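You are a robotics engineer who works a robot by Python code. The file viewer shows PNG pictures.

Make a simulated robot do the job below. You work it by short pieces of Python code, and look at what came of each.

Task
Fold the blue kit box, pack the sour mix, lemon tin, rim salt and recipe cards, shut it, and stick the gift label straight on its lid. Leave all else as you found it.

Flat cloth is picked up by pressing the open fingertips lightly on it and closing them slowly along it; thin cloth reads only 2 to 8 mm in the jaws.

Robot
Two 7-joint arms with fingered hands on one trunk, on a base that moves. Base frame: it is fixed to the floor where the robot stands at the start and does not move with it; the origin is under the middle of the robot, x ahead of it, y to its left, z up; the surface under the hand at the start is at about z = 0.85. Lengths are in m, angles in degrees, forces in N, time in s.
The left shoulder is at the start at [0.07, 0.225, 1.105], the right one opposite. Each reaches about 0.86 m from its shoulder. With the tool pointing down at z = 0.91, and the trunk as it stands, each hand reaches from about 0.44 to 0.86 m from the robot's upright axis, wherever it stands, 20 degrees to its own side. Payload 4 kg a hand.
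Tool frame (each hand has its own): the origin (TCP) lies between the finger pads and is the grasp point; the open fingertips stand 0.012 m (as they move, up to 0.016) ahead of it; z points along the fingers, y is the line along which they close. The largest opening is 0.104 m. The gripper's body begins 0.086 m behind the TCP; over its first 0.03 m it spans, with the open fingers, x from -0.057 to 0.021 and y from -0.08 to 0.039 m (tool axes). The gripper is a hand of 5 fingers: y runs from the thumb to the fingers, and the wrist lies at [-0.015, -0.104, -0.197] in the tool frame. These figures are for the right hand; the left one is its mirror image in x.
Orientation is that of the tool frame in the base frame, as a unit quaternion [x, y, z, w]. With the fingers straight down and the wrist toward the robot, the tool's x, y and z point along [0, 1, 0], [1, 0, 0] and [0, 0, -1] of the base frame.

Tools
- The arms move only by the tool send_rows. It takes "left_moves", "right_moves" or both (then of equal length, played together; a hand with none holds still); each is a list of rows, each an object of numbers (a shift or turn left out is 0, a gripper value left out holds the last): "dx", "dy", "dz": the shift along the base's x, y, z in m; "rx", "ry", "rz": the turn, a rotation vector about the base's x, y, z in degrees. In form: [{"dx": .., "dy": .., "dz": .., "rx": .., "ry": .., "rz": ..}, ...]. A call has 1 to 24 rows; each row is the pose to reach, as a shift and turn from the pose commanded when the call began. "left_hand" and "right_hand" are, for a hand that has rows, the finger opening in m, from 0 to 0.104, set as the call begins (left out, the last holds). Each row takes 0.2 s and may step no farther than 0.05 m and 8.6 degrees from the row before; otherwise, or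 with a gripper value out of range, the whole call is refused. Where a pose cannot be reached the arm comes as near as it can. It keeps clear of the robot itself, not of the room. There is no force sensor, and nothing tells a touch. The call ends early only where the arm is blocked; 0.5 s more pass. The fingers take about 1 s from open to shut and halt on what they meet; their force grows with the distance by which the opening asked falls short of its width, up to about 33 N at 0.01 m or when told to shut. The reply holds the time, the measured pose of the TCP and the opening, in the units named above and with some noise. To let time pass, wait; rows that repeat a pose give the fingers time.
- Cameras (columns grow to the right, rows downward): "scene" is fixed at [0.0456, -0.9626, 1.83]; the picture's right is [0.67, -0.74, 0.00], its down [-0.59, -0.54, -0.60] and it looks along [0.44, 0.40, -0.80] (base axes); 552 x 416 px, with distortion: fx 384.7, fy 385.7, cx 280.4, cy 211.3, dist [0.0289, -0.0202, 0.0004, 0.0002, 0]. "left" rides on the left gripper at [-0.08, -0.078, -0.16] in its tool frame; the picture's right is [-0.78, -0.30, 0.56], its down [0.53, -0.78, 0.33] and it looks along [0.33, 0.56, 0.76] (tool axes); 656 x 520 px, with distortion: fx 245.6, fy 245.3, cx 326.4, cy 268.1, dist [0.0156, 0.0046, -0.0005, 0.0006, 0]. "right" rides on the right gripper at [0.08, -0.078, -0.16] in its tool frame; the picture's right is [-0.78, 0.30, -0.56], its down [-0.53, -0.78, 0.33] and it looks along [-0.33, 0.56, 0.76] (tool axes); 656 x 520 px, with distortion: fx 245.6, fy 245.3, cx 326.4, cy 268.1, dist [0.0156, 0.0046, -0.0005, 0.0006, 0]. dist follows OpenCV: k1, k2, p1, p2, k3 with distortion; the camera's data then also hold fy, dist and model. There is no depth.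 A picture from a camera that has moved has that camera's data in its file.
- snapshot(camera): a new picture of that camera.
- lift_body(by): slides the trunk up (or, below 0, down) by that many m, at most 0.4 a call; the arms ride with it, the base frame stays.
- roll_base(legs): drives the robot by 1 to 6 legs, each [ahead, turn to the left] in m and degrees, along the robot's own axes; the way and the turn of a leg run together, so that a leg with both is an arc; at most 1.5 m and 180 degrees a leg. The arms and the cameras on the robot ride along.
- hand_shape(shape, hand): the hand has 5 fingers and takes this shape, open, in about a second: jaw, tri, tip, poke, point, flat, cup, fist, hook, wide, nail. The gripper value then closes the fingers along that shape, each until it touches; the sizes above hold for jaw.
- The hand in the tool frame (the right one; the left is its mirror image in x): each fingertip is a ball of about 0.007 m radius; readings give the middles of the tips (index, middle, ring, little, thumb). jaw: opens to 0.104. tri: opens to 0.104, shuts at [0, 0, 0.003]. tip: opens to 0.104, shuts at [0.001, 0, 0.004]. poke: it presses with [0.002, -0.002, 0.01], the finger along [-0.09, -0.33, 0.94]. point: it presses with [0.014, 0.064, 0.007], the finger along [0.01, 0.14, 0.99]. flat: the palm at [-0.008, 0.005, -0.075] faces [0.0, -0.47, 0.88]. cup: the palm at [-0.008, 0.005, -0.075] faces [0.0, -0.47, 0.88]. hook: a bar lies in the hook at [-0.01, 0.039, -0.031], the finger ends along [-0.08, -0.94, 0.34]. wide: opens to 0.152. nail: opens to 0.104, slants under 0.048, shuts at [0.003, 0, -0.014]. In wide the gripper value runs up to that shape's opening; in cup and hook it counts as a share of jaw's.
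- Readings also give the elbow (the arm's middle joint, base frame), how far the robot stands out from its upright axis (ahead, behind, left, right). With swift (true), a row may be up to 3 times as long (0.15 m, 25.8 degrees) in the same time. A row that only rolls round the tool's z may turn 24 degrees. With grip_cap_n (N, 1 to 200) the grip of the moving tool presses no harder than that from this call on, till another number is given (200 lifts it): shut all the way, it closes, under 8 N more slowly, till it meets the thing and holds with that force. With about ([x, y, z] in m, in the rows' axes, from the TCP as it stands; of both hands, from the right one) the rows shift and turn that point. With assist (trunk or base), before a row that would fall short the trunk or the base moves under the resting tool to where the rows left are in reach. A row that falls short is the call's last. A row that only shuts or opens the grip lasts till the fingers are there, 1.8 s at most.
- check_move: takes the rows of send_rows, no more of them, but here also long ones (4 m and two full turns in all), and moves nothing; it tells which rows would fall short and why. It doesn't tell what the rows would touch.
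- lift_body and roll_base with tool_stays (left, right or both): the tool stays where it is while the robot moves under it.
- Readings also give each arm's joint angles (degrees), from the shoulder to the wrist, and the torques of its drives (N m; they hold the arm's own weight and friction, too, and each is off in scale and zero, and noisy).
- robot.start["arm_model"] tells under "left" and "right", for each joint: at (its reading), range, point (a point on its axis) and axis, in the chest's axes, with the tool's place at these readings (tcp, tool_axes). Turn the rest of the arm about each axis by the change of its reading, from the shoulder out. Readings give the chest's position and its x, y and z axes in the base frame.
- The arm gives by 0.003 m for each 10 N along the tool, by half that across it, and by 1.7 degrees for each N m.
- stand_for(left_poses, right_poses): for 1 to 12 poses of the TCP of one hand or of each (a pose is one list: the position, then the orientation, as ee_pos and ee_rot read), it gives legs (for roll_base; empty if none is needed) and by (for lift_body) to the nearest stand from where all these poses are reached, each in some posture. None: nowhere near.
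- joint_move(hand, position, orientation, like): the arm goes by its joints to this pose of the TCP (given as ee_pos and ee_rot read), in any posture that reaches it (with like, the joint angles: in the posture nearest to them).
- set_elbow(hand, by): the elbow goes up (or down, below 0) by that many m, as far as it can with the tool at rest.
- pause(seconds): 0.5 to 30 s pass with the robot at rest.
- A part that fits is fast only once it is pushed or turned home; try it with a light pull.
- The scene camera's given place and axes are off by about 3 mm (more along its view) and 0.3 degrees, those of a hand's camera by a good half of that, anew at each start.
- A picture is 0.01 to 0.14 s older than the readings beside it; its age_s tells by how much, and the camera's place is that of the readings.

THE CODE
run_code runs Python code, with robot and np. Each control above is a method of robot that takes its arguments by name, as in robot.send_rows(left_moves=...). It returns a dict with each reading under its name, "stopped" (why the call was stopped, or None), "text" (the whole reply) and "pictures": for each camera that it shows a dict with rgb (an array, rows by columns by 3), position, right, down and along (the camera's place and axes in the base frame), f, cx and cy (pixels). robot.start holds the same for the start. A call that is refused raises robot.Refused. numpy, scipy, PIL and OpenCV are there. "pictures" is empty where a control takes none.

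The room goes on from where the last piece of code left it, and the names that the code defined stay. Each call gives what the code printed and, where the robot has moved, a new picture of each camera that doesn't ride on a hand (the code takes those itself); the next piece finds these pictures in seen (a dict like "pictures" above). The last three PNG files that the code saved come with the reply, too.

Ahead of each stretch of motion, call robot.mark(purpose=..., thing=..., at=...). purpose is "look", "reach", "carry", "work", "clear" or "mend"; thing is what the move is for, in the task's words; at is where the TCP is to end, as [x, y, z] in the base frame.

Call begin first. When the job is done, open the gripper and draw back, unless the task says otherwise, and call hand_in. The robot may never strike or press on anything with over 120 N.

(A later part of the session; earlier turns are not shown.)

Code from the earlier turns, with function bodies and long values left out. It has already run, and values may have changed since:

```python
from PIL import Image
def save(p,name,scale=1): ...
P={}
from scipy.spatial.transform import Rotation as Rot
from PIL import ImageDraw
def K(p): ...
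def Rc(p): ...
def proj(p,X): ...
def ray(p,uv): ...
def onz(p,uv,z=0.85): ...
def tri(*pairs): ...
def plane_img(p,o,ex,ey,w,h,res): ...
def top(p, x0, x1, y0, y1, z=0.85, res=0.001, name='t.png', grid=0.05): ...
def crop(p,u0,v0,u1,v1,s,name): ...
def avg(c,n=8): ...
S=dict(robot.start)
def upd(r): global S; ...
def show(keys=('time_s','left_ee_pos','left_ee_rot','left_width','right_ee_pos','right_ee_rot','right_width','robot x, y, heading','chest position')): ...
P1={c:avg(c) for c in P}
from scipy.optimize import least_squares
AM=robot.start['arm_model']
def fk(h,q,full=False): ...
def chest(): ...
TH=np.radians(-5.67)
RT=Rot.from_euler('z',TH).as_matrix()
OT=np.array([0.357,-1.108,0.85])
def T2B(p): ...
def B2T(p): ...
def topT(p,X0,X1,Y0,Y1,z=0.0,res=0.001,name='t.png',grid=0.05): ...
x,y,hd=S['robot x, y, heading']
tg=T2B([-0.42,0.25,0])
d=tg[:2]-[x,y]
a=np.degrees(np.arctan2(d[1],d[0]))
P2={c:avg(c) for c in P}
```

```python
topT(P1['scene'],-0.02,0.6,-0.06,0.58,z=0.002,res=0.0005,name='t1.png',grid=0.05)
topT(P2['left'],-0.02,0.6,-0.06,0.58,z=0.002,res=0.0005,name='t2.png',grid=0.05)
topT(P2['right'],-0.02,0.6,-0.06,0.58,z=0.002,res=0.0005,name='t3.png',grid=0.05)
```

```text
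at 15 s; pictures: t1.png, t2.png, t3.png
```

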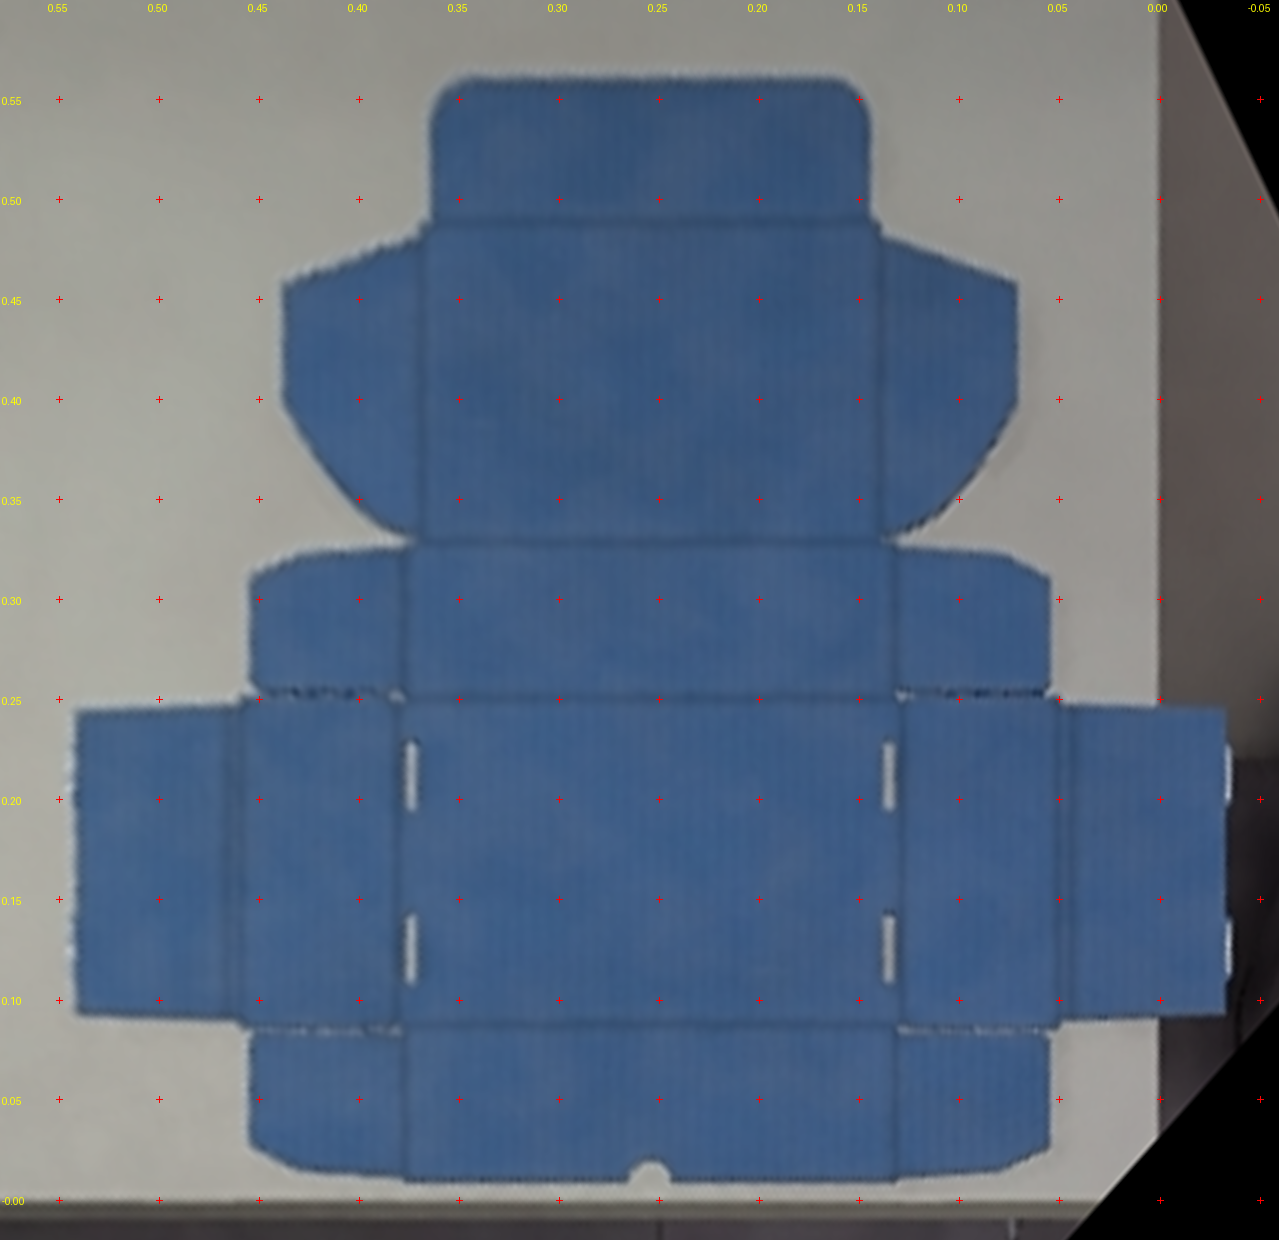

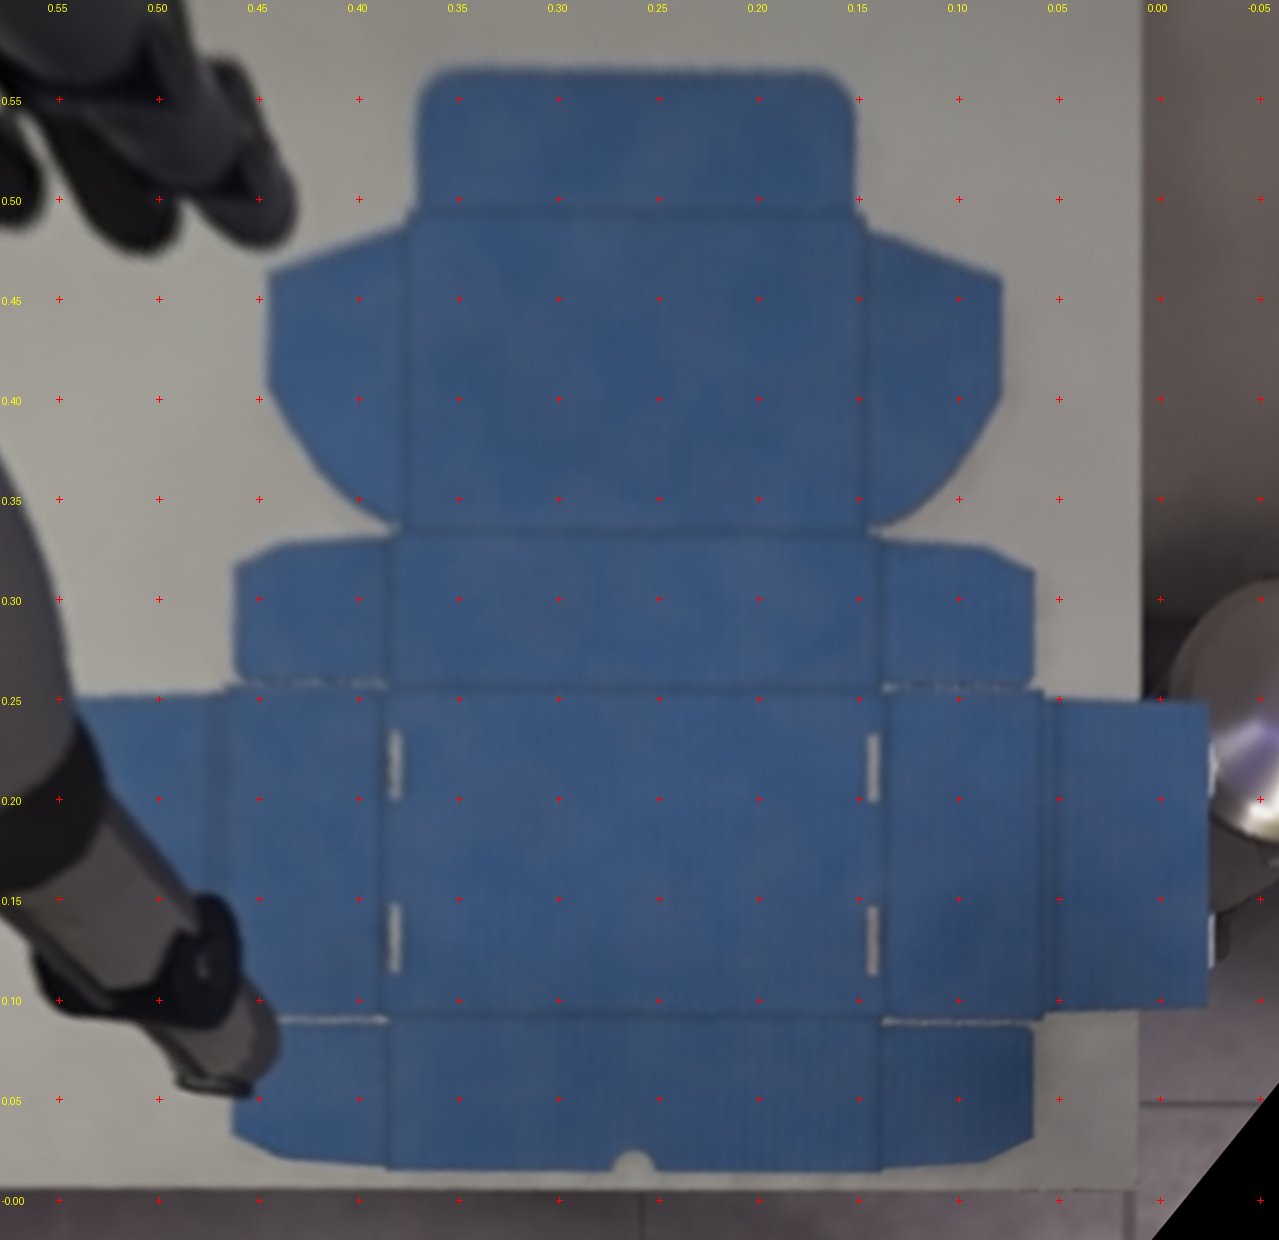

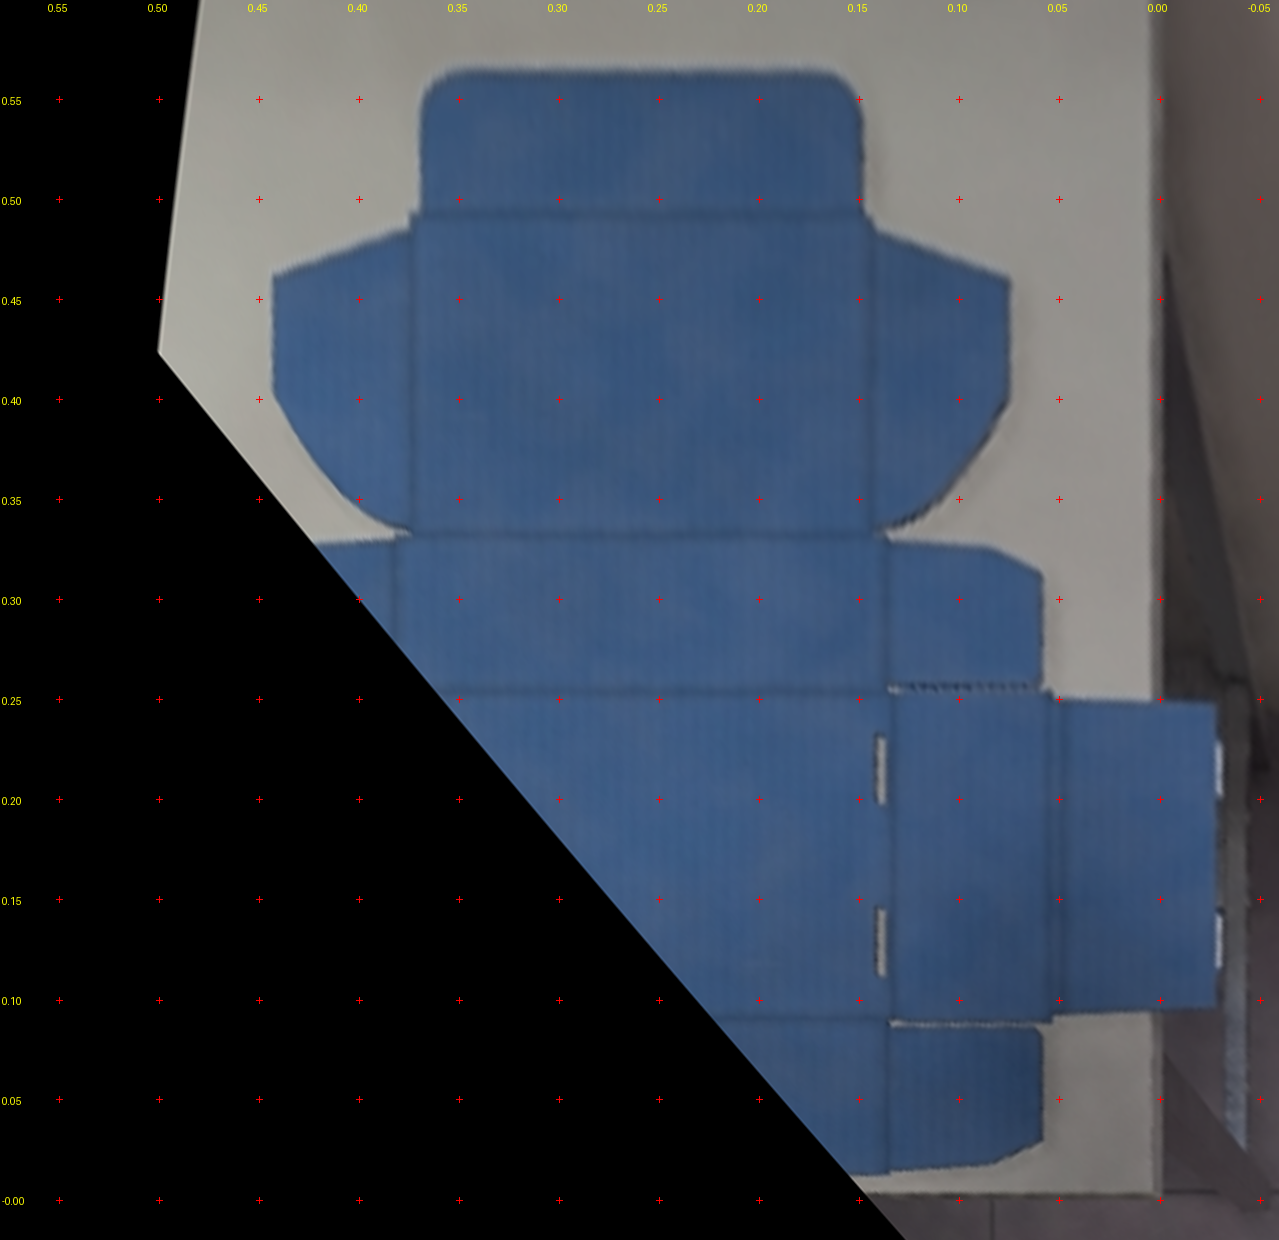

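```python
DS=RT@np.array([0.0035,0.006,0]); OT=np.array([0.357,-1.108,0.85])+DS
def snap(c,n=4):
    p=avg(c,n)
    if c=='scene': p['position']=p['position']+DS
    return p
def Rx(a): return Rot.from_euler('x',a,degrees=True).as_matrix()
def Ry(a): return Rot.from_euler('y',a,degrees=True).as_matrix()
def Rz(a): return Rot.from_euler('z',a,degrees=True).as_matrix()
R0=np.array([[0,1,0],[1,0,0],[0,0,-1.]])
def ori(yaw=0,pitch=0,roll=0):
    "tool in T frame: roll about forward, pitch (+ = fingers forward/up), yaw (+ left)"
    return Rz(yaw)@Ry(-pitch)@Rx(roll)@R0
def meas(h): return B2T(S[h+'_ee_pos']),RT.T@Rot.from_quat(S[h+'_ee_rot']).as_matrix()
CMD={}
def sync(hs=('left','right')):
    for h in hs: CMD[h]=meas(h)
sync()
def ang(A,B): return np.degrees(np.linalg.norm(Rot.from_matrix(B@A.T).as_rotvec()))
def lerp(a,b,s):
    return a[0]+(np.asarray(b[0])-a[0])*s, Rot.from_rotvec(Rot.from_matrix(b[1]@a[1].T).as_rotvec()*s).as_matrix()@a[1]
def dense(start,wps,smooth=0.0):
    W=[start]+[(np.asarray(p,float),R) for p,R in wps]
    for it in range(3 if smooth and len(W)>2 else 0):
        N=[W[0]]
        for i in range(len(W)-1):
            if i>0: N.append(lerp(W[i],W[i+1],smooth if it==0 else 0.25))
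            if i<len(W)-2: N.append(lerp(W[i],W[i+1],1-(smooth if it==0 else 0.25)))
        W=N+[W[-1]]
    return W
def cum(W,v,w): return np.r_[0,np.cumsum([max(np.linalg.norm(b[0]-a[0])/v,ang(a[1],b[1])/w,1e-6) for a,b in zip(W,W[1:])])]
def sample(W,L,n,ease=True):
    st=np.ones(n)
    if ease and n>=4: st[0]=0.5; st[-1]=0.35; st[-2]=0.75
    s=np.cumsum(st)/st.sum()*L[-1]; out=[]
    for x in s:
        i=min(np.searchsorted(L,x,'right')-1,len(W)-2); out.append(lerp(W[i],W[i+1],min(1,(x-L[i])/(L[i+1]-L[i]))))
    return out
def torows(base,poses):
    rows=[]
    for p,R in poses:
        d=RT@(np.asarray(p)-base[0]); r=RT@np.degrees(Rot.from_matrix(R@base[1].T).as_rotvec())
        rows.append(dict(zip(['dx','dy','dz','rx','ry','rz'],[round(float(x),5) for x in np.r_[d,r]])))
    return rows
def plan(left=None,right=None,v=0.045,w=8.0,smooth=0.25,ease=True,n=None):
    D={h:dense(CMD[h],x,smooth) for h,x in (('left',left),('right',right)) if x}
    Ls={h:cum(D[h],v,w) for h in D}; m=max(L[-1] for L in Ls.values())
    if n is None: n=int(np.ceil(m+(1.4 if ease and m>2 else 0)-1e-6))
    n=max(n,1)
    return {h:sample(D[h],Ls[h],n,ease and m>2) for h in D}
def check(pl,verbose=True):
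    kw={}
    for h in pl:
        ps=pl[h]
        if len(ps)>24: ps=[ps[i] for i in np.round(np.linspace(0,len(ps)-1,24)).astype(int)]
        kw[h+'_moves']=torows(CMD[h],ps)
    r=robot.check_move(**kw)
    if verbose: print(r['text'])
    return r
def report(hs=('left','right')):
    for h in hs:
        p,R=meas(h); print(h,'T',np.round(p,4),'err mm',np.round((p-CMD[h][0])*1000,1),'ang %.1f'%ang(R,CMD[h][1]),'w',S[h+'_width'],'q',S[h+'_joint angles'],'tq',S[h+'_joint torques'])
def run(pl,lw=None,rw=None,quiet=False,**kw):
    n=len(next(iter(pl.values()))); k=int(np.ceil(n/24)); m=int(np.ceil(n/k))
    for i in range(0,n,m):
        a=dict(kw)
        for h in pl: a[h+'_moves']=torows(CMD[h],pl[h][i:i+m])
        if i==0:
            if lw is not None: a['left_hand']=lw
            if rw is not None: a['right_hand']=rw
        r=upd(robot.send_rows(**a))
        for h in pl: CMD[h]=(np.asarray(pl[h][i:i+m][-1][0],float),pl[h][i:i+m][-1][1])
        if r['stopped']:
            print(r['text'][:900]); report(); raise RuntimeError('stopped')
    if not quiet: report(list(pl))
    return r
def mark(purpose,thing,pT): robot.mark(purpose=purpose,thing=thing,at=[round(float(x),3) for x in T2B(pT)])
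def tips(h):
    p,R=meas(h); return p+np.array(S[h+'_fingertips'])@R.T
# ---- box model (box frame: X away, Y left)
HX,HY=0.0815,0.1255
BOX=dict(x=0.169,y=0.2548,z=0.001,yaw=0.0,rx=0.0,ry=0.0,F=0,B=0,L=0,T=0,FL=0,FR=0,BL=0,BR=0,LL=0,LR=0,SL=0,SR=0,PL=0,PR=0,IL=0,IR=0)
def frames(b):
    "per panel: origin, R (cols: u along crease, s away from crease, n inner normal), outline"
    out={}
    Rb=Rz(b['yaw'])@Ry(b['ry'])@Rx(b['rx']); o=np.array([b['x'],b['y'],b['z']])
    def child(o,u,s,n,a):
        c,si=np.cos(np.radians(a)),np.sin(np.radians(a)); return o,np.c_[u,c*s+si*n,c*n-si*s]
    ex,ey,ez=Rb.T
    out['base']=(o,np.c_[ey,ex,ez],[(-HY,-HX),(HY,-HX),(HY,HX),(-HY,HX)])
    ear=[(0.0045,0),(0.076,0),(0.0725,0.054),(0.061,0.077),(0.009,0.077),(0.0045,0.073)]
    for k,sg in (('F',-1),('B',1)):
        oo,R=child(o+sg*HX*ex,ey,sg*ex,ez,b[k])
        pl=[(-0.1225,0),(0.1225,0),(0.1225,0.0785)]+([(0.011,0.0785),(0.007,0.071),(0,0.068),(-0.007,0.071),(-0.011,0.0785)] if k=='F' else [])+[(-0.1225,0.0785)]
        out[k]=(oo,R,pl)
        for k2,s2 in (('L',1),('R',-1)):
            out[k+k2]=child(oo+s2*0.1225*R[:,0],R[:,1],s2*R[:,0],R[:,2],b[k+k2])+(ear,)
    oo,R,_=out['B']; oo,R=child(oo+0.0785*R[:,1],R[:,0],R[:,1],R[:,2],b['L'])
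    out['L']=(oo,R,[(-0.1145,0),(0.1145,0),(0.1145,0.16),(-0.1145,0.16)])
    out['T']=child(oo+0.16*R[:,1],R[:,0],R[:,1],R[:,2],b['T'])+([(-0.11,0),(0.11,0),(0.11,0.052),(0.104,0.066),(0.09,0.072),(-0.09,0.072),(-0.104,0.066),(-0.11,0.052)],)
    for k2,s2 in (('L',1),('R',-1)):
        out['L'+k2]=child(oo+s2*0.1145*R[:,0],R[:,1],s2*R[:,0],R[:,2],b['L'+k2])+([(0.003,0),(0.151,0),(0.129,0.069),(0.07,0.069),(0.045,0.053),(0.022,0.035),(0.008,0.017)],)
        o1,R1=child(o+s2*HY*ey,ex,s2*ey,ez,b['S'+k2]); out['S'+k2]=(o1,R1,[(-0.0825,0),(0.0825,0),(0.0825,0.0785),(-0.0825,0.0785)])
        o1,R1=child(o1+0.0785*R1[:,1],*R1.T,b['P'+k2]); out['P'+k2]=(o1,R1,[(-0.079,0),(0.079,0),(0.079,0.0075),(-0.079,0.0075)])
        o1,R1=child(o1+0.0075*R1[:,1],*R1.T,b['I'+k2]); out['I'+k2]=(o1,R1,[(-0.079,0),(0.079,0),(0.076,0.076),(-0.076,0.076)])
    return out
def pt(b,k,u,s,n=0):
    o,R,_=frames(b)[k]; return o+R@np.array([u,s,n])
def polys(b): return {k:np.array([o+R@np.array([u,s,0]) for u,s in pl]) for k,(o,R,pl) in frames(b).items()}
def overlay(p,b=None,s=2,box=None,name='o.png',pts=None,only=None):
    im=Image.fromarray(np.asarray(p['rgb']).astype(np.uint8)); u0=v0=0
    if box: im=im.crop(box); u0,v0=box[:2]
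    im=im.resize((int(im.width*s),int(im.height*s)),Image.BICUBIC); d=ImageDraw.Draw(im)
    f=lambda X:(proj(p,T2B(X))+0.5-[u0,v0])*s
    if b:
        for k,Q in polys(b).items():
            if only and k not in only: continue
            for a,c in zip(Q,np.roll(Q,-1,0)):
                uv=f(a+np.linspace(0,1,6)[:,None]*(c-a))
                if uv.min()>-5000: d.line([tuple(x) for x in uv],fill=(255,255,0),width=1)
    if pts is not None:
        for u,v in f(np.array(pts)): d.ellipse([u-3,v-3,u+3,v+3],outline=(255,0,0))
    if name: im.save(name)
    return im
ps=snap('scene'); overlay(ps,BOX,4,(270,170,552,416),'o.png',tips('left'))
overlay(P2['left'],BOX,3,(280,150,656,440),'o2.png',tips('left'))
print(CMD)
TIPF=np.array([-0.011,0.106,-0.019])
Rr=ori(35,8)
pl=plan(left=[([0.184,0.305,0.08],ori(-70))],right=[(np.array([-0.10,0.15,0.02])-Rr@TIPF,Rr)])
print(len(pl['left'])); r=check(pl); print(r.keys())
```

```text
{'left': (array([0.08637314, 0.24872561, 0.4239    ]), array([[-0.02680241,  0.99963988, -0.00132282],
       [ 0.99963968,  0.02680042, -0.0015006 ],
       [-0.00146461, -0.00136256, -0.999998  ]])), 'right': (array([ 0.01807853, -0.19398781,  0.4067    ]), array([[-0.0239763 ,  0.99971165,  0.00132487],
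       [ 0.99971145,  0.02397431,  0.00149865],
       [ 0.00146645,  0.00136042, -0.999998  ]]))}
14
right hand would fall short: row 6, 7, 8, 9, 10, 11, 12, 13, 14 (row 6: joint 4 at its end (1 is at the shoulder); short by 0.034 m and 2.0 degrees; another posture of the arm reaches the last pose; with assist the robot looks for a place from which the rows are in reach)
left fingertips at the last pose, as now bent (base frame): [[0.583, -0.874, 0.927], [0.6, -0.871, 0.926], [0.616, -0.868, 0.93], [0.63, -0.861, 0.949], [0.56, -0.759, 0.928]]
right fingertips at the last pose, as now bent (base frame): [[0.228, -0.949, 0.842], [0.237, -0.963, 0.841], [0.245, -0.978, 0.845], [0.249, -0.994, 0.863], [0.13, -1.011, 0.827]]
dict_keys(['stopped', 'text', 'right hand would fall short', 'left fingertips at the last pose, as now bent (base frame)', 'right fingertips at the last pose, as now bent (base frame)', 'pictures'])
at 15 s; pictures: scene, o.png, o2.png
```

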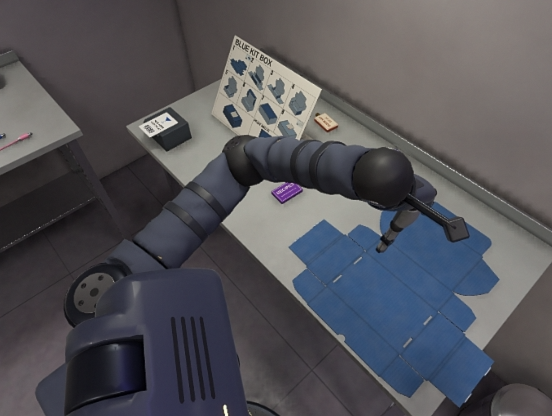

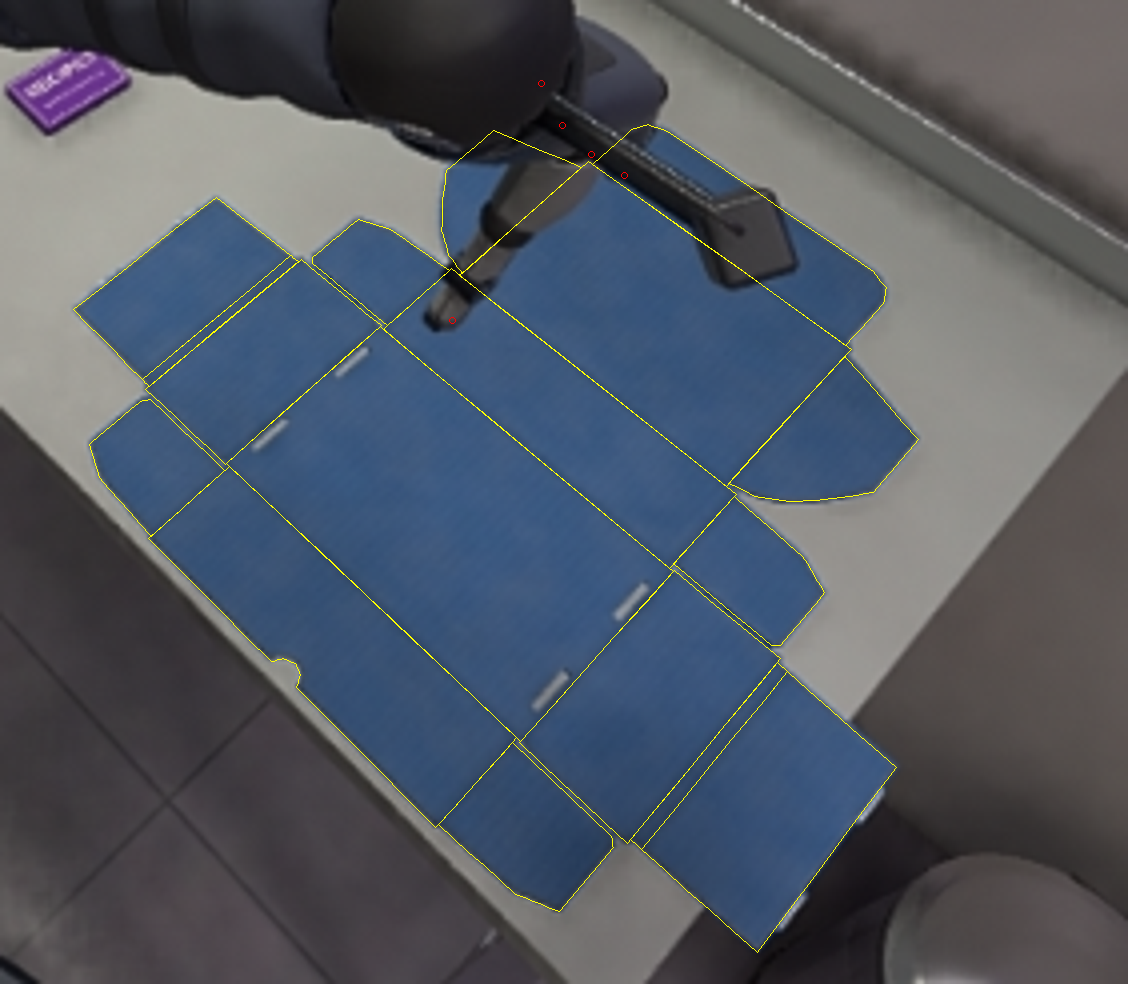

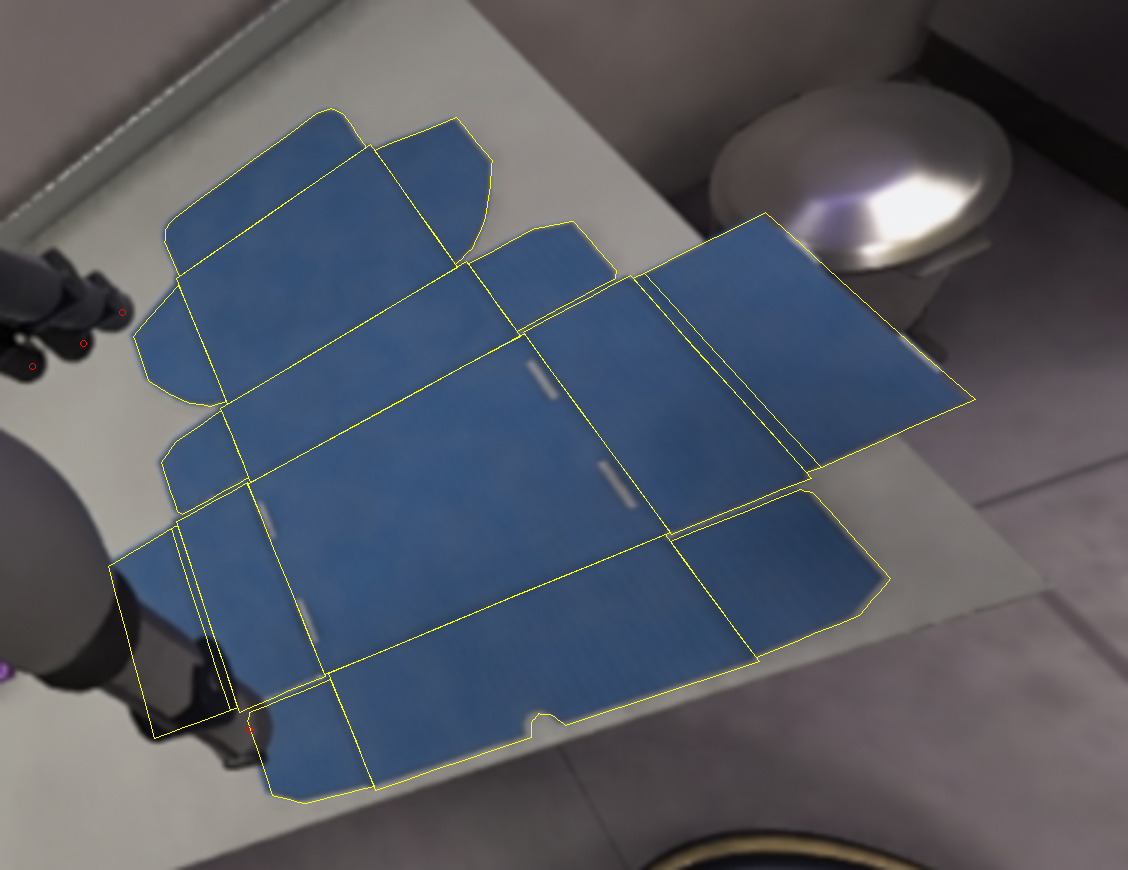

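```python
def ik(h,pT,R,q0=None,c=None,wq=0.02):
    cp,C=chest() if c is None else c
    p=C.T@(T2B(pT)-cp); Rr=C.T@RT@R
    lo,hi=np.array(AM[h]['range']).T; q0=np.clip(np.array(S[h+'_joint angles'] if q0 is None else q0,float),lo+0.01,hi-0.01)
    def f(q):
        pp,RR=fk(h,q); return np.r_[(pp-p)*1000,np.degrees(Rot.from_matrix(RR@Rr.T).as_rotvec())*3,(q-q0)*wq]
    s=least_squares(f,q0,bounds=(lo,hi),max_nfev=60); e=f(s.x)
    pts=fk(h,s.x,True)[2]
    return s.x,np.linalg.norm(e[:3]),np.linalg.norm(e[3:6])/3,B2T(cp+pts[3]@C.T),B2T(cp+pts[5]@C.T)
def iktrack(pl,every=2):
    for h in pl:
        q=None
        for i,(p,R) in enumerate(pl[h]):
            q,e,a,el,wr=ik(h,p,R,q)
            if i%every==0 or i==len(pl[h])-1: print(h,i,np.round(q).astype(int),'e %.1f %.1f'%(e,a),'elbow',np.round(el,2),'wrist',np.round(wr,2))
mark('reach','blue kit box front wall',[-0.19,0.09,0.03])
r=upd(robot.hand_shape(shape='flat',hand='right'))
print(S['right_fingertips'],S['right_width'])
FLAT=np.array(S['right_fingertips'])
save(snap('right'),'r.png',2)
TIPF=FLAT[1]
Rr=ori(40,8)
pl=plan(left=[([0.184,0.305,0.05],ori(-70))],right=[([-0.03,-0.08,0.14],ori(20,4)),(np.array([-0.085,0.17,0.02])-Rr@TIPF,Rr)])
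print(len(pl['left'])); r=check(pl); iktrack(pl,3)
```

```text
[[0.0106, 0.0933, -0.0209], [-0.01, 0.1005, -0.0144], [-0.0319, 0.0913, -0.0189], [-0.0531, 0.0715, -0.0305], [0.0481, 0.0522, -0.0451]] 0.0003
14
right hand would fall short: row 9, 10, 11, 12, 13, 14 (row 9: joint 4 at its end (1 is at the shoulder); short by 0.024 m and 2.0 degrees; another posture of the arm reaches the last pose; with assist the robot looks for a place from which the rows are in reach)
left fingertips at the last pose, as now bent (base frame): [[0.583, -0.874, 0.897], [0.6, -0.871, 0.896], [0.616, -0.868, 0.9], [0.63, -0.861, 0.919], [0.56, -0.759, 0.898]]
right fingertips at the last pose, as now bent (base frame): [[0.274, -0.91, 0.876], [0.292, -0.923, 0.871], [0.296, -0.947, 0.872], [0.29, -0.977, 0.883], [0.216, -0.905, 0.894]]
left 0 [  96   12  -60   99   62 -113   70] e 0.0 0.0 elbow [-0.03  0.54  0.45] wrist [-0.01  0.27  0.61]
left 3 [ 84  21 -63 104  59 -96  53] e 0.0 0.0 elbow [-0.04  0.58  0.38] wrist [0.02 0.31 0.52]
left 6 [ 74  27 -65 102  60 -78  32] e 0.0 0.0 elbow [-0.07  0.62  0.33] wrist [0.06 0.35 0.43]
left 9 [ 66  29 -67  91  67 -64   3] e 0.0 0.0 elbow [-0.08  0.62  0.29] wrist [0.11 0.38 0.34]
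left 12 [ 61  24 -67  74  80 -59 -31] e 0.0 0.0 elbow [-0.09  0.6   0.26] wrist [0.16 0.41 0.26]
left 13 [ 60  24 -66  71  81 -59 -36] e 0.0 0.0 elbow [-0.09  0.59  0.26] wrist [0.16 0.41 0.25]
right 0 [ 35 107 -12 113 102 -70  18] e 0.0 0.0 elbow [-0.37 -0.29  0.49] wrist [-0.09 -0.21  0.58]
right 3 [ 41 112 -40 130  91 -44  21] e 0.0 0.0 elbow [-0.4  -0.29  0.5 ] wrist [-0.11 -0.17  0.46]
right 6 [ 38 105 -61 141  53 -31  41] e 0.0 0.0 elbow [-0.37 -0.3   0.46] wrist [-0.15 -0.12  0.34]
right 9 [ 34  91 -81 144   9 -33  63] e 6.0 1.9 elbow [-0.32 -0.31  0.39] wrist [-0.19 -0.07  0.25]
right 12 [ 26  71 -93 143 -19 -48  69] e 0.0 0.0 elbow [-0.28 -0.28  0.29] wrist [-0.25  0.01  0.18]
right 13 [ 24  68 -94 142 -21 -49  68] e 0.0 0.0 elbow [-0.28 -0.27  0.27] wrist [-0.26  0.02  0.17]
at 16 s; pictures: scene, r.png
```

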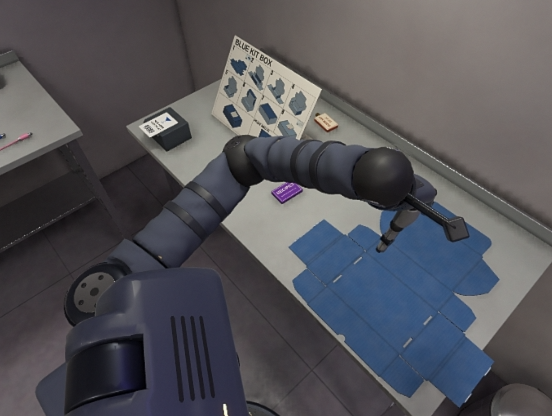

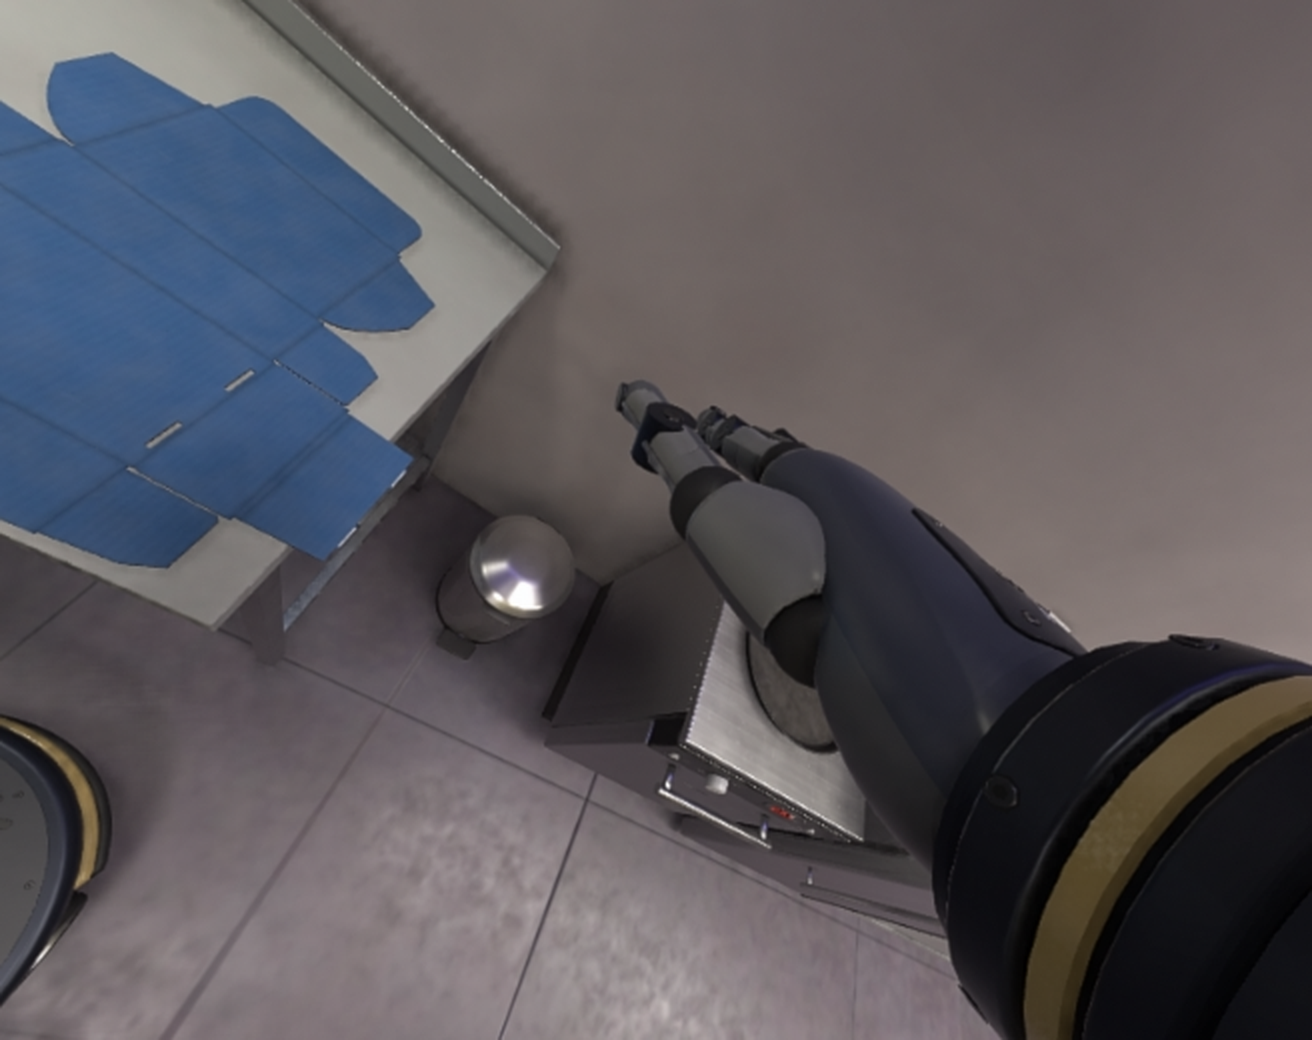

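```python
Rr=ori(40,16)
pl=plan(left=[([0.184,0.305,0.03],ori(-70))],right=[([0.0,-0.14,0.09],ori(15,10)),([-0.10,-0.02,0.0],ori(32,16)),(np.array([-0.065,0.17,-0.012])-Rr@TIPF,Rr)])
print(len(pl['left'])); r=check(pl); iktrack({'right':pl['right']},3)
for p,R in pl['right'][5:]: print(np.round((p+FLAT@R.T)[[1,3,4]].ravel(),3))
```

```text
16
every row is in reach
left fingertips at the last pose, as now bent (base frame): [[0.583, -0.874, 0.877], [0.6, -0.871, 0.876], [0.616, -0.868, 0.88], [0.63, -0.861, 0.899], [0.56, -0.759, 0.878]]
right fingertips at the last pose, as now bent (base frame): [[0.294, -0.913, 0.843], [0.312, -0.925, 0.839], [0.316, -0.949, 0.839], [0.309, -0.98, 0.846], [0.234, -0.909, 0.854]]
right 0 [ 35 107 -13 113 101 -69  18] e 0.0 0.0 elbow [-0.37 -0.29  0.49] wrist [-0.09 -0.21  0.58]
right 3 [ 41 113 -45 126  90 -38  20] e 0.0 0.0 elbow [-0.4  -0.29  0.5 ] wrist [-0.11 -0.2   0.44]
right 6 [ 44 105 -73 129  49 -20  41] e 0.0 0.0 elbow [-0.38 -0.3   0.46] wrist [-0.13 -0.19  0.31]
right 9 [  70   97 -121  130  -23  -17   91] e 0.0 0.0 elbow [-0.36 -0.31  0.4 ] wrist [-0.19 -0.14  0.2 ]
right 12 [  59   77 -130  132  -52  -38  108] e 0.0 0.0 elbow [-0.27 -0.29  0.35] wrist [-0.23 -0.07  0.14]
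right 15 [  51   59 -129  129  -47  -52  101] e 0.0 0.0 elbow [-0.2  -0.25  0.28] wrist [-0.25  0.01  0.11]
[ 0.098 -0.139  0.198  0.077 -0.187  0.21   0.035 -0.093  0.223]
[ 0.089 -0.122  0.16   0.07  -0.172  0.171  0.024 -0.079  0.183]
[ 0.075 -0.099  0.124  0.058 -0.15   0.135  0.007 -0.06   0.146]
[ 0.055 -0.071  0.095  0.041 -0.122  0.104 -0.016 -0.036  0.115]
[ 0.029 -0.036  0.073  0.019 -0.089  0.082 -0.044 -0.007  0.092]
[ 0.004  0.001  0.055 -0.003 -0.052  0.063 -0.071  0.025  0.072]
[-0.017  0.04   0.037 -0.021 -0.014  0.044 -0.095  0.06   0.053]
[-0.035  0.081  0.02  -0.036  0.027  0.028 -0.113  0.097  0.037]
[-0.05   0.123  0.005 -0.049  0.07   0.012 -0.128  0.136  0.021]
[-0.06   0.155 -0.007 -0.058  0.101  0.001 -0.139  0.166  0.01 ]
[-0.065  0.17  -0.012 -0.062  0.116 -0.005 -0.144  0.179  0.004]
at 16 s; pictures: scene
```

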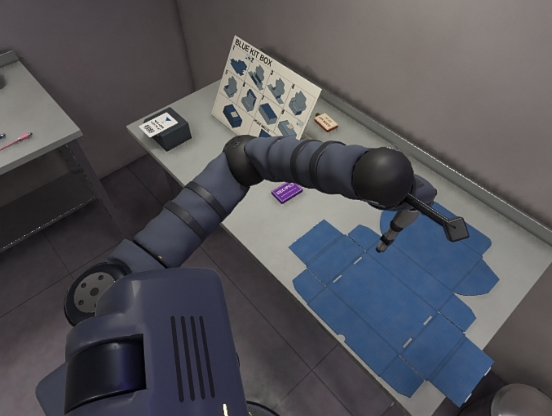

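```python
pl=plan(left=[([0.184,0.305,0.022],ori(-70))],right=[([0.0,-0.14,0.09],ori(15,10)),([-0.10,-0.01,0.0],ori(30,16)),(np.array([-0.065,0.20,-0.014])-ori(35,16)@TIPF,ori(35,16))])
r=check(pl)
mark('reach','blue kit box',[0.184,0.305,0.022])
run(pl)
def look(cs=('scene','left','right'),b=None,s=2,n=4):
    global V
    V={c:snap(c,n) for c in ('scene','left','right')}
    for c in cs:
        if c=='scene': overlay(V[c],b,4,(250,130,552,416),'scene.png')
        else: overlay(V[c],b,s,None,c+'.png')
look(('left','right'),BOX)
print(tips('left'),tips('right'))
```

```text
every row is in reach
left fingertips at the last pose, as now bent (base frame): [[0.583, -0.874, 0.869], [0.6, -0.871, 0.868], [0.616, -0.868, 0.872], [0.63, -0.861, 0.891], [0.56, -0.759, 0.87]]
right fingertips at the last pose, as now bent (base frame): [[0.298, -0.881, 0.841], [0.315, -0.895, 0.837], [0.317, -0.92, 0.837], [0.307, -0.949, 0.844], [0.239, -0.872, 0.852]]
left T [0.1835 0.3055 0.0208] err mm [-0.5  0.5 -1.2] ang 0.2 w 0.1039 q [62.2, 23.9, -75.1, 68.2, 87.3, -52.1, -37.8] tq [17.54, 1.34, 5.81, 2.26, 0.49, 0.63, 0.06]
right T [-0.1472  0.155  -0.0539] err mm [-0.6 -0.1  1.6] ang 0.1 w 0.0003 q [43.8, 51.2, -123.1, 129.8, -41.3, -62.5, 96.9] tq [6.33, 3.89, 2.58, 5.6, -0.78, -0.09, -0.08]
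[[0.19688459 0.2486633  0.01899903]
 [0.21359017 0.2536174  0.01696424]
 [0.23075196 0.25852161 0.02112859]
 [0.24426109 0.26657058 0.03989871]
 [0.16386775 0.36070372 0.01911403]] [[-0.08459304  0.21177706 -0.00798149]
 [-0.06092542  0.20211175 -0.00579615]
 [-0.05645305  0.17873922 -0.00301535]
 [-0.06632678  0.14628609 -0.00241219]
 [-0.13733874  0.21152569  0.00736414]]
at 19 s; pictures: scene, left.png, right.png
```

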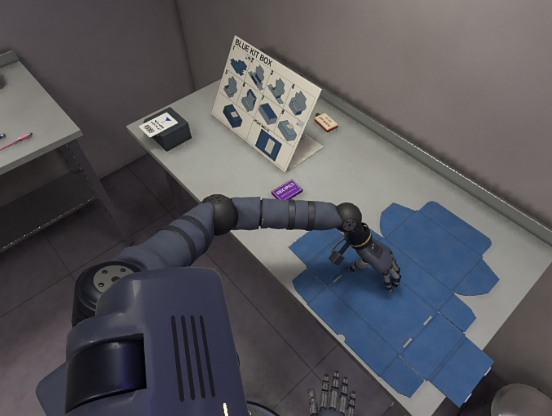

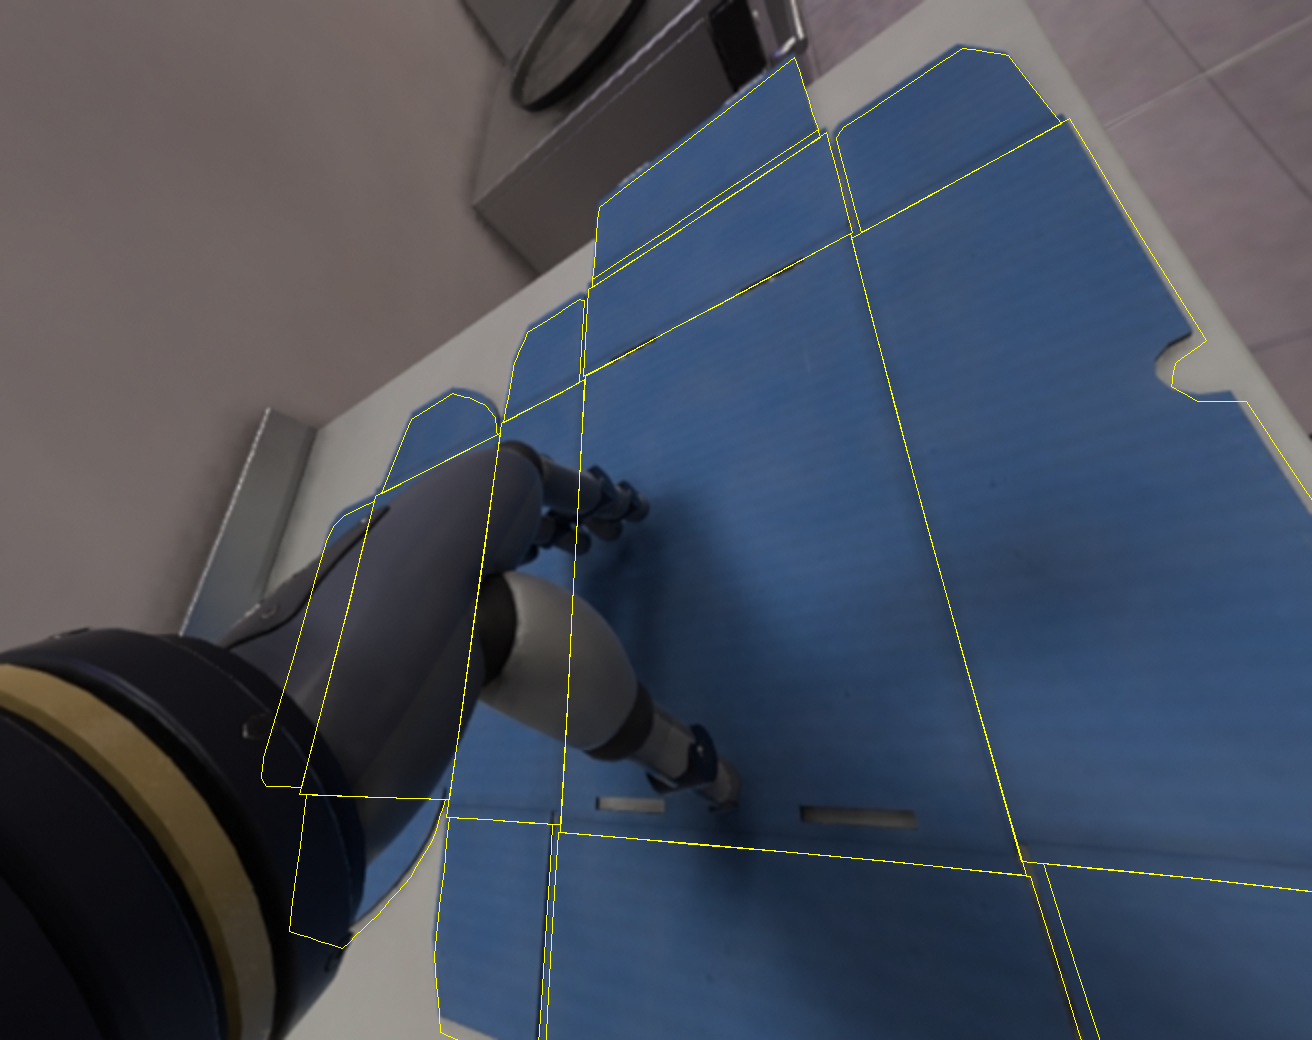

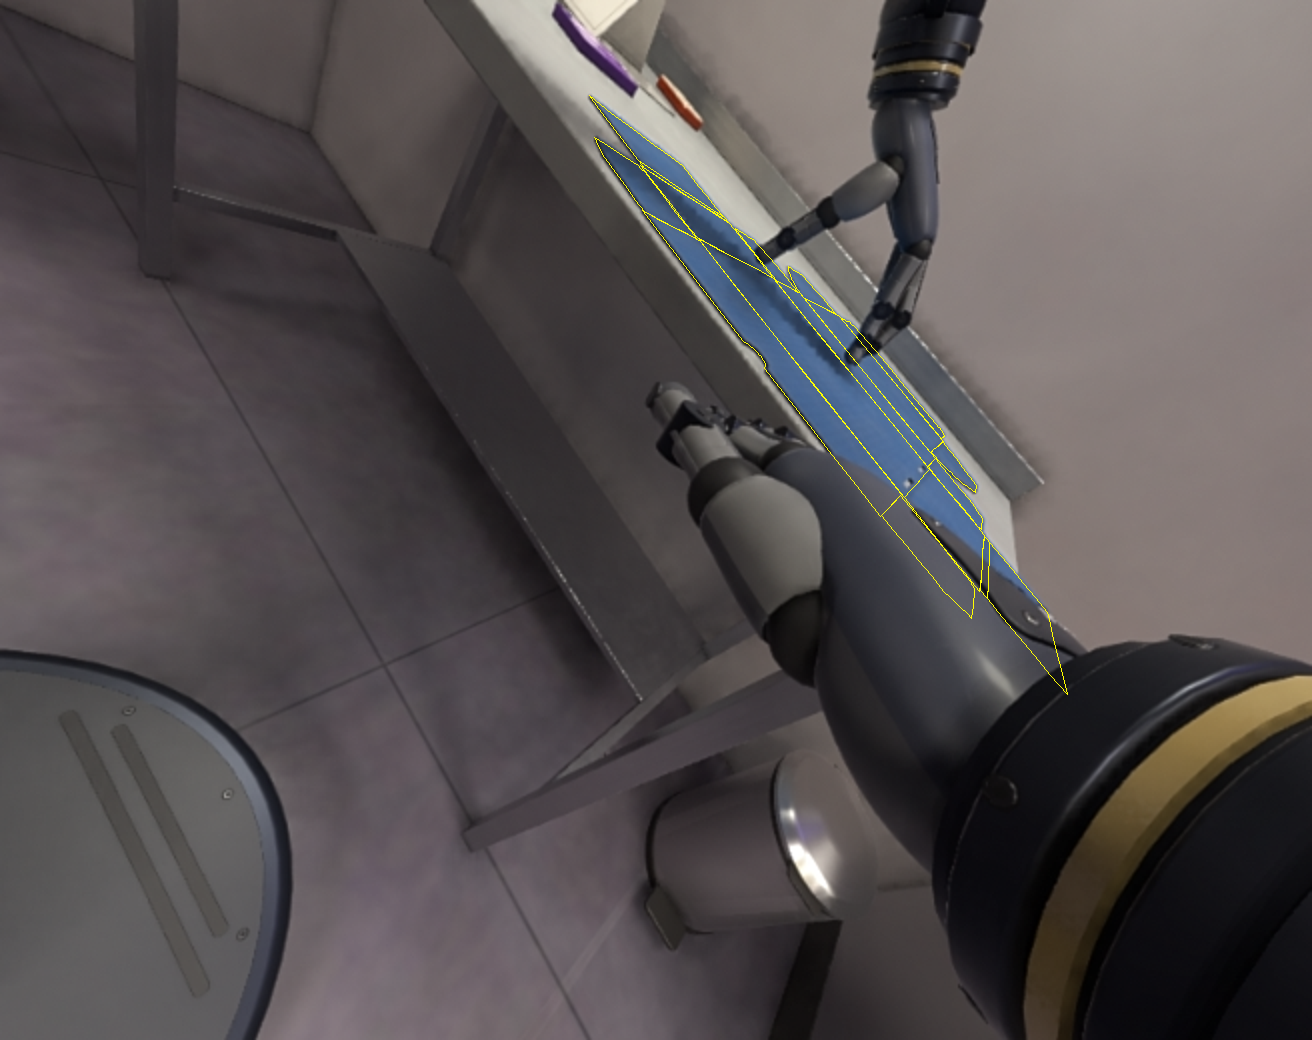

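```python
FLAT=np.array(S['right_fingertips']); print(FLAT)
print(S['left_fingertips'])
mark('work','blue kit box',[0.184,0.305,0.011])
run(plan(left=[([0.184,0.305,0.0105],ori(-70))],n=2))
print(S['left_fingertips']); print(tips('left'))
```

```text
[[ 0.0106  0.0933 -0.0209]
 [-0.0109  0.1072 -0.0192]
 [-0.0326  0.0986 -0.0246]
 [-0.0535  0.0731 -0.0326]
 [ 0.0407  0.0559 -0.0476]]
[[-0.0067, 0.058, 0.0018], [0.0107, 0.059, 0.0038], [0.0285, 0.0602, -0.0004], [0.0439, 0.0572, -0.0192], [0.0002, -0.0586, 0.0017]]
left T [0.1857 0.3037 0.0138] err mm [ 1.7 -1.3  3.3] ang 0.5 w 0.1032 q [62.3, 23.3, -76.3, 66.6, 88.6, -50.5, -39.2] tq [15.31, 0.76, 4.55, 1.44, 0.22, 0.53, 0.0]
[[-0.0067, 0.058, 0.0018], [0.0107, 0.059, 0.0038], [0.0285, 0.0602, -0.0004], [0.0439, 0.0572, -0.0192], [0.0002, -0.0586, 0.0017]]
[[0.19908173 0.24685995 0.01246829]
 [0.21579864 0.2518003  0.01049396]
 [0.23293661 0.25673369 0.01472145]
 [0.24633923 0.2649128  0.03351166]
 [0.16606608 0.35889756 0.01162041]]
at 20 s; pictures: scene
```

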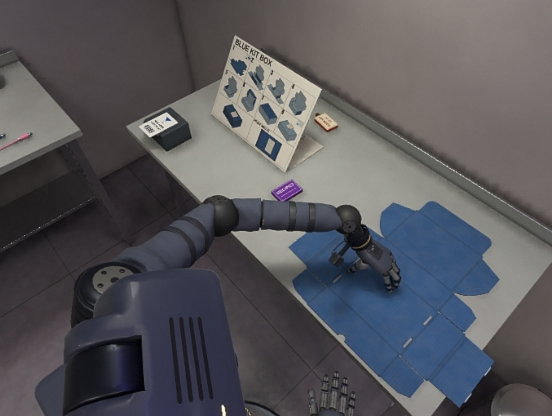

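```python
BOX['z']=0.002
Rr=ori(35,16); TIPF=FLAT[1].copy()
def tipP(tip,R,T=None): return (np.asarray(tip,float)-R@(TIPF if T is None else T),R)
mark('work','blue kit box',[0.139,0.305,0.011])
run(plan(left=[([0.139,0.305,0.0095],ori(-70))],right=[tipP([-0.062,0.205,-0.022],Rr)],v=0.015))
BOX['x']-=0.045
look(('scene','left','right'),BOX)
print(tips('right'))
```

```text
left T [0.1413 0.3048 0.0134] err mm [ 2.3 -0.2  3.9] ang 0.8 w 0.1041 q [60.1, 29.4, -77.9, 80.1, 82.5, -48.1, -29.4] tq [12.82, 2.15, 3.11, 1.95, 0.31, -0.22, 0.07]
right T [-0.1492  0.1572 -0.0699] err mm [-0.9 -0.7  0.1] ang 0.1 w 0.0003 q [42.1, 49.8, -122.5, 126.9, -42.4, -61.9, 98.3] tq [5.95, 3.88, 2.53, 5.88, -0.83, -0.18, -0.06]
[[-0.08662135  0.21398748 -0.02398149]
 [-0.06295373  0.20432217 -0.02179615]
 [-0.05848136  0.18094965 -0.01901535]
 [-0.06835509  0.14849651 -0.01841219]
 [-0.13936705  0.21373611 -0.00863586]]
at 22 s; pictures: scene, scene.png, left.png, right.png
```

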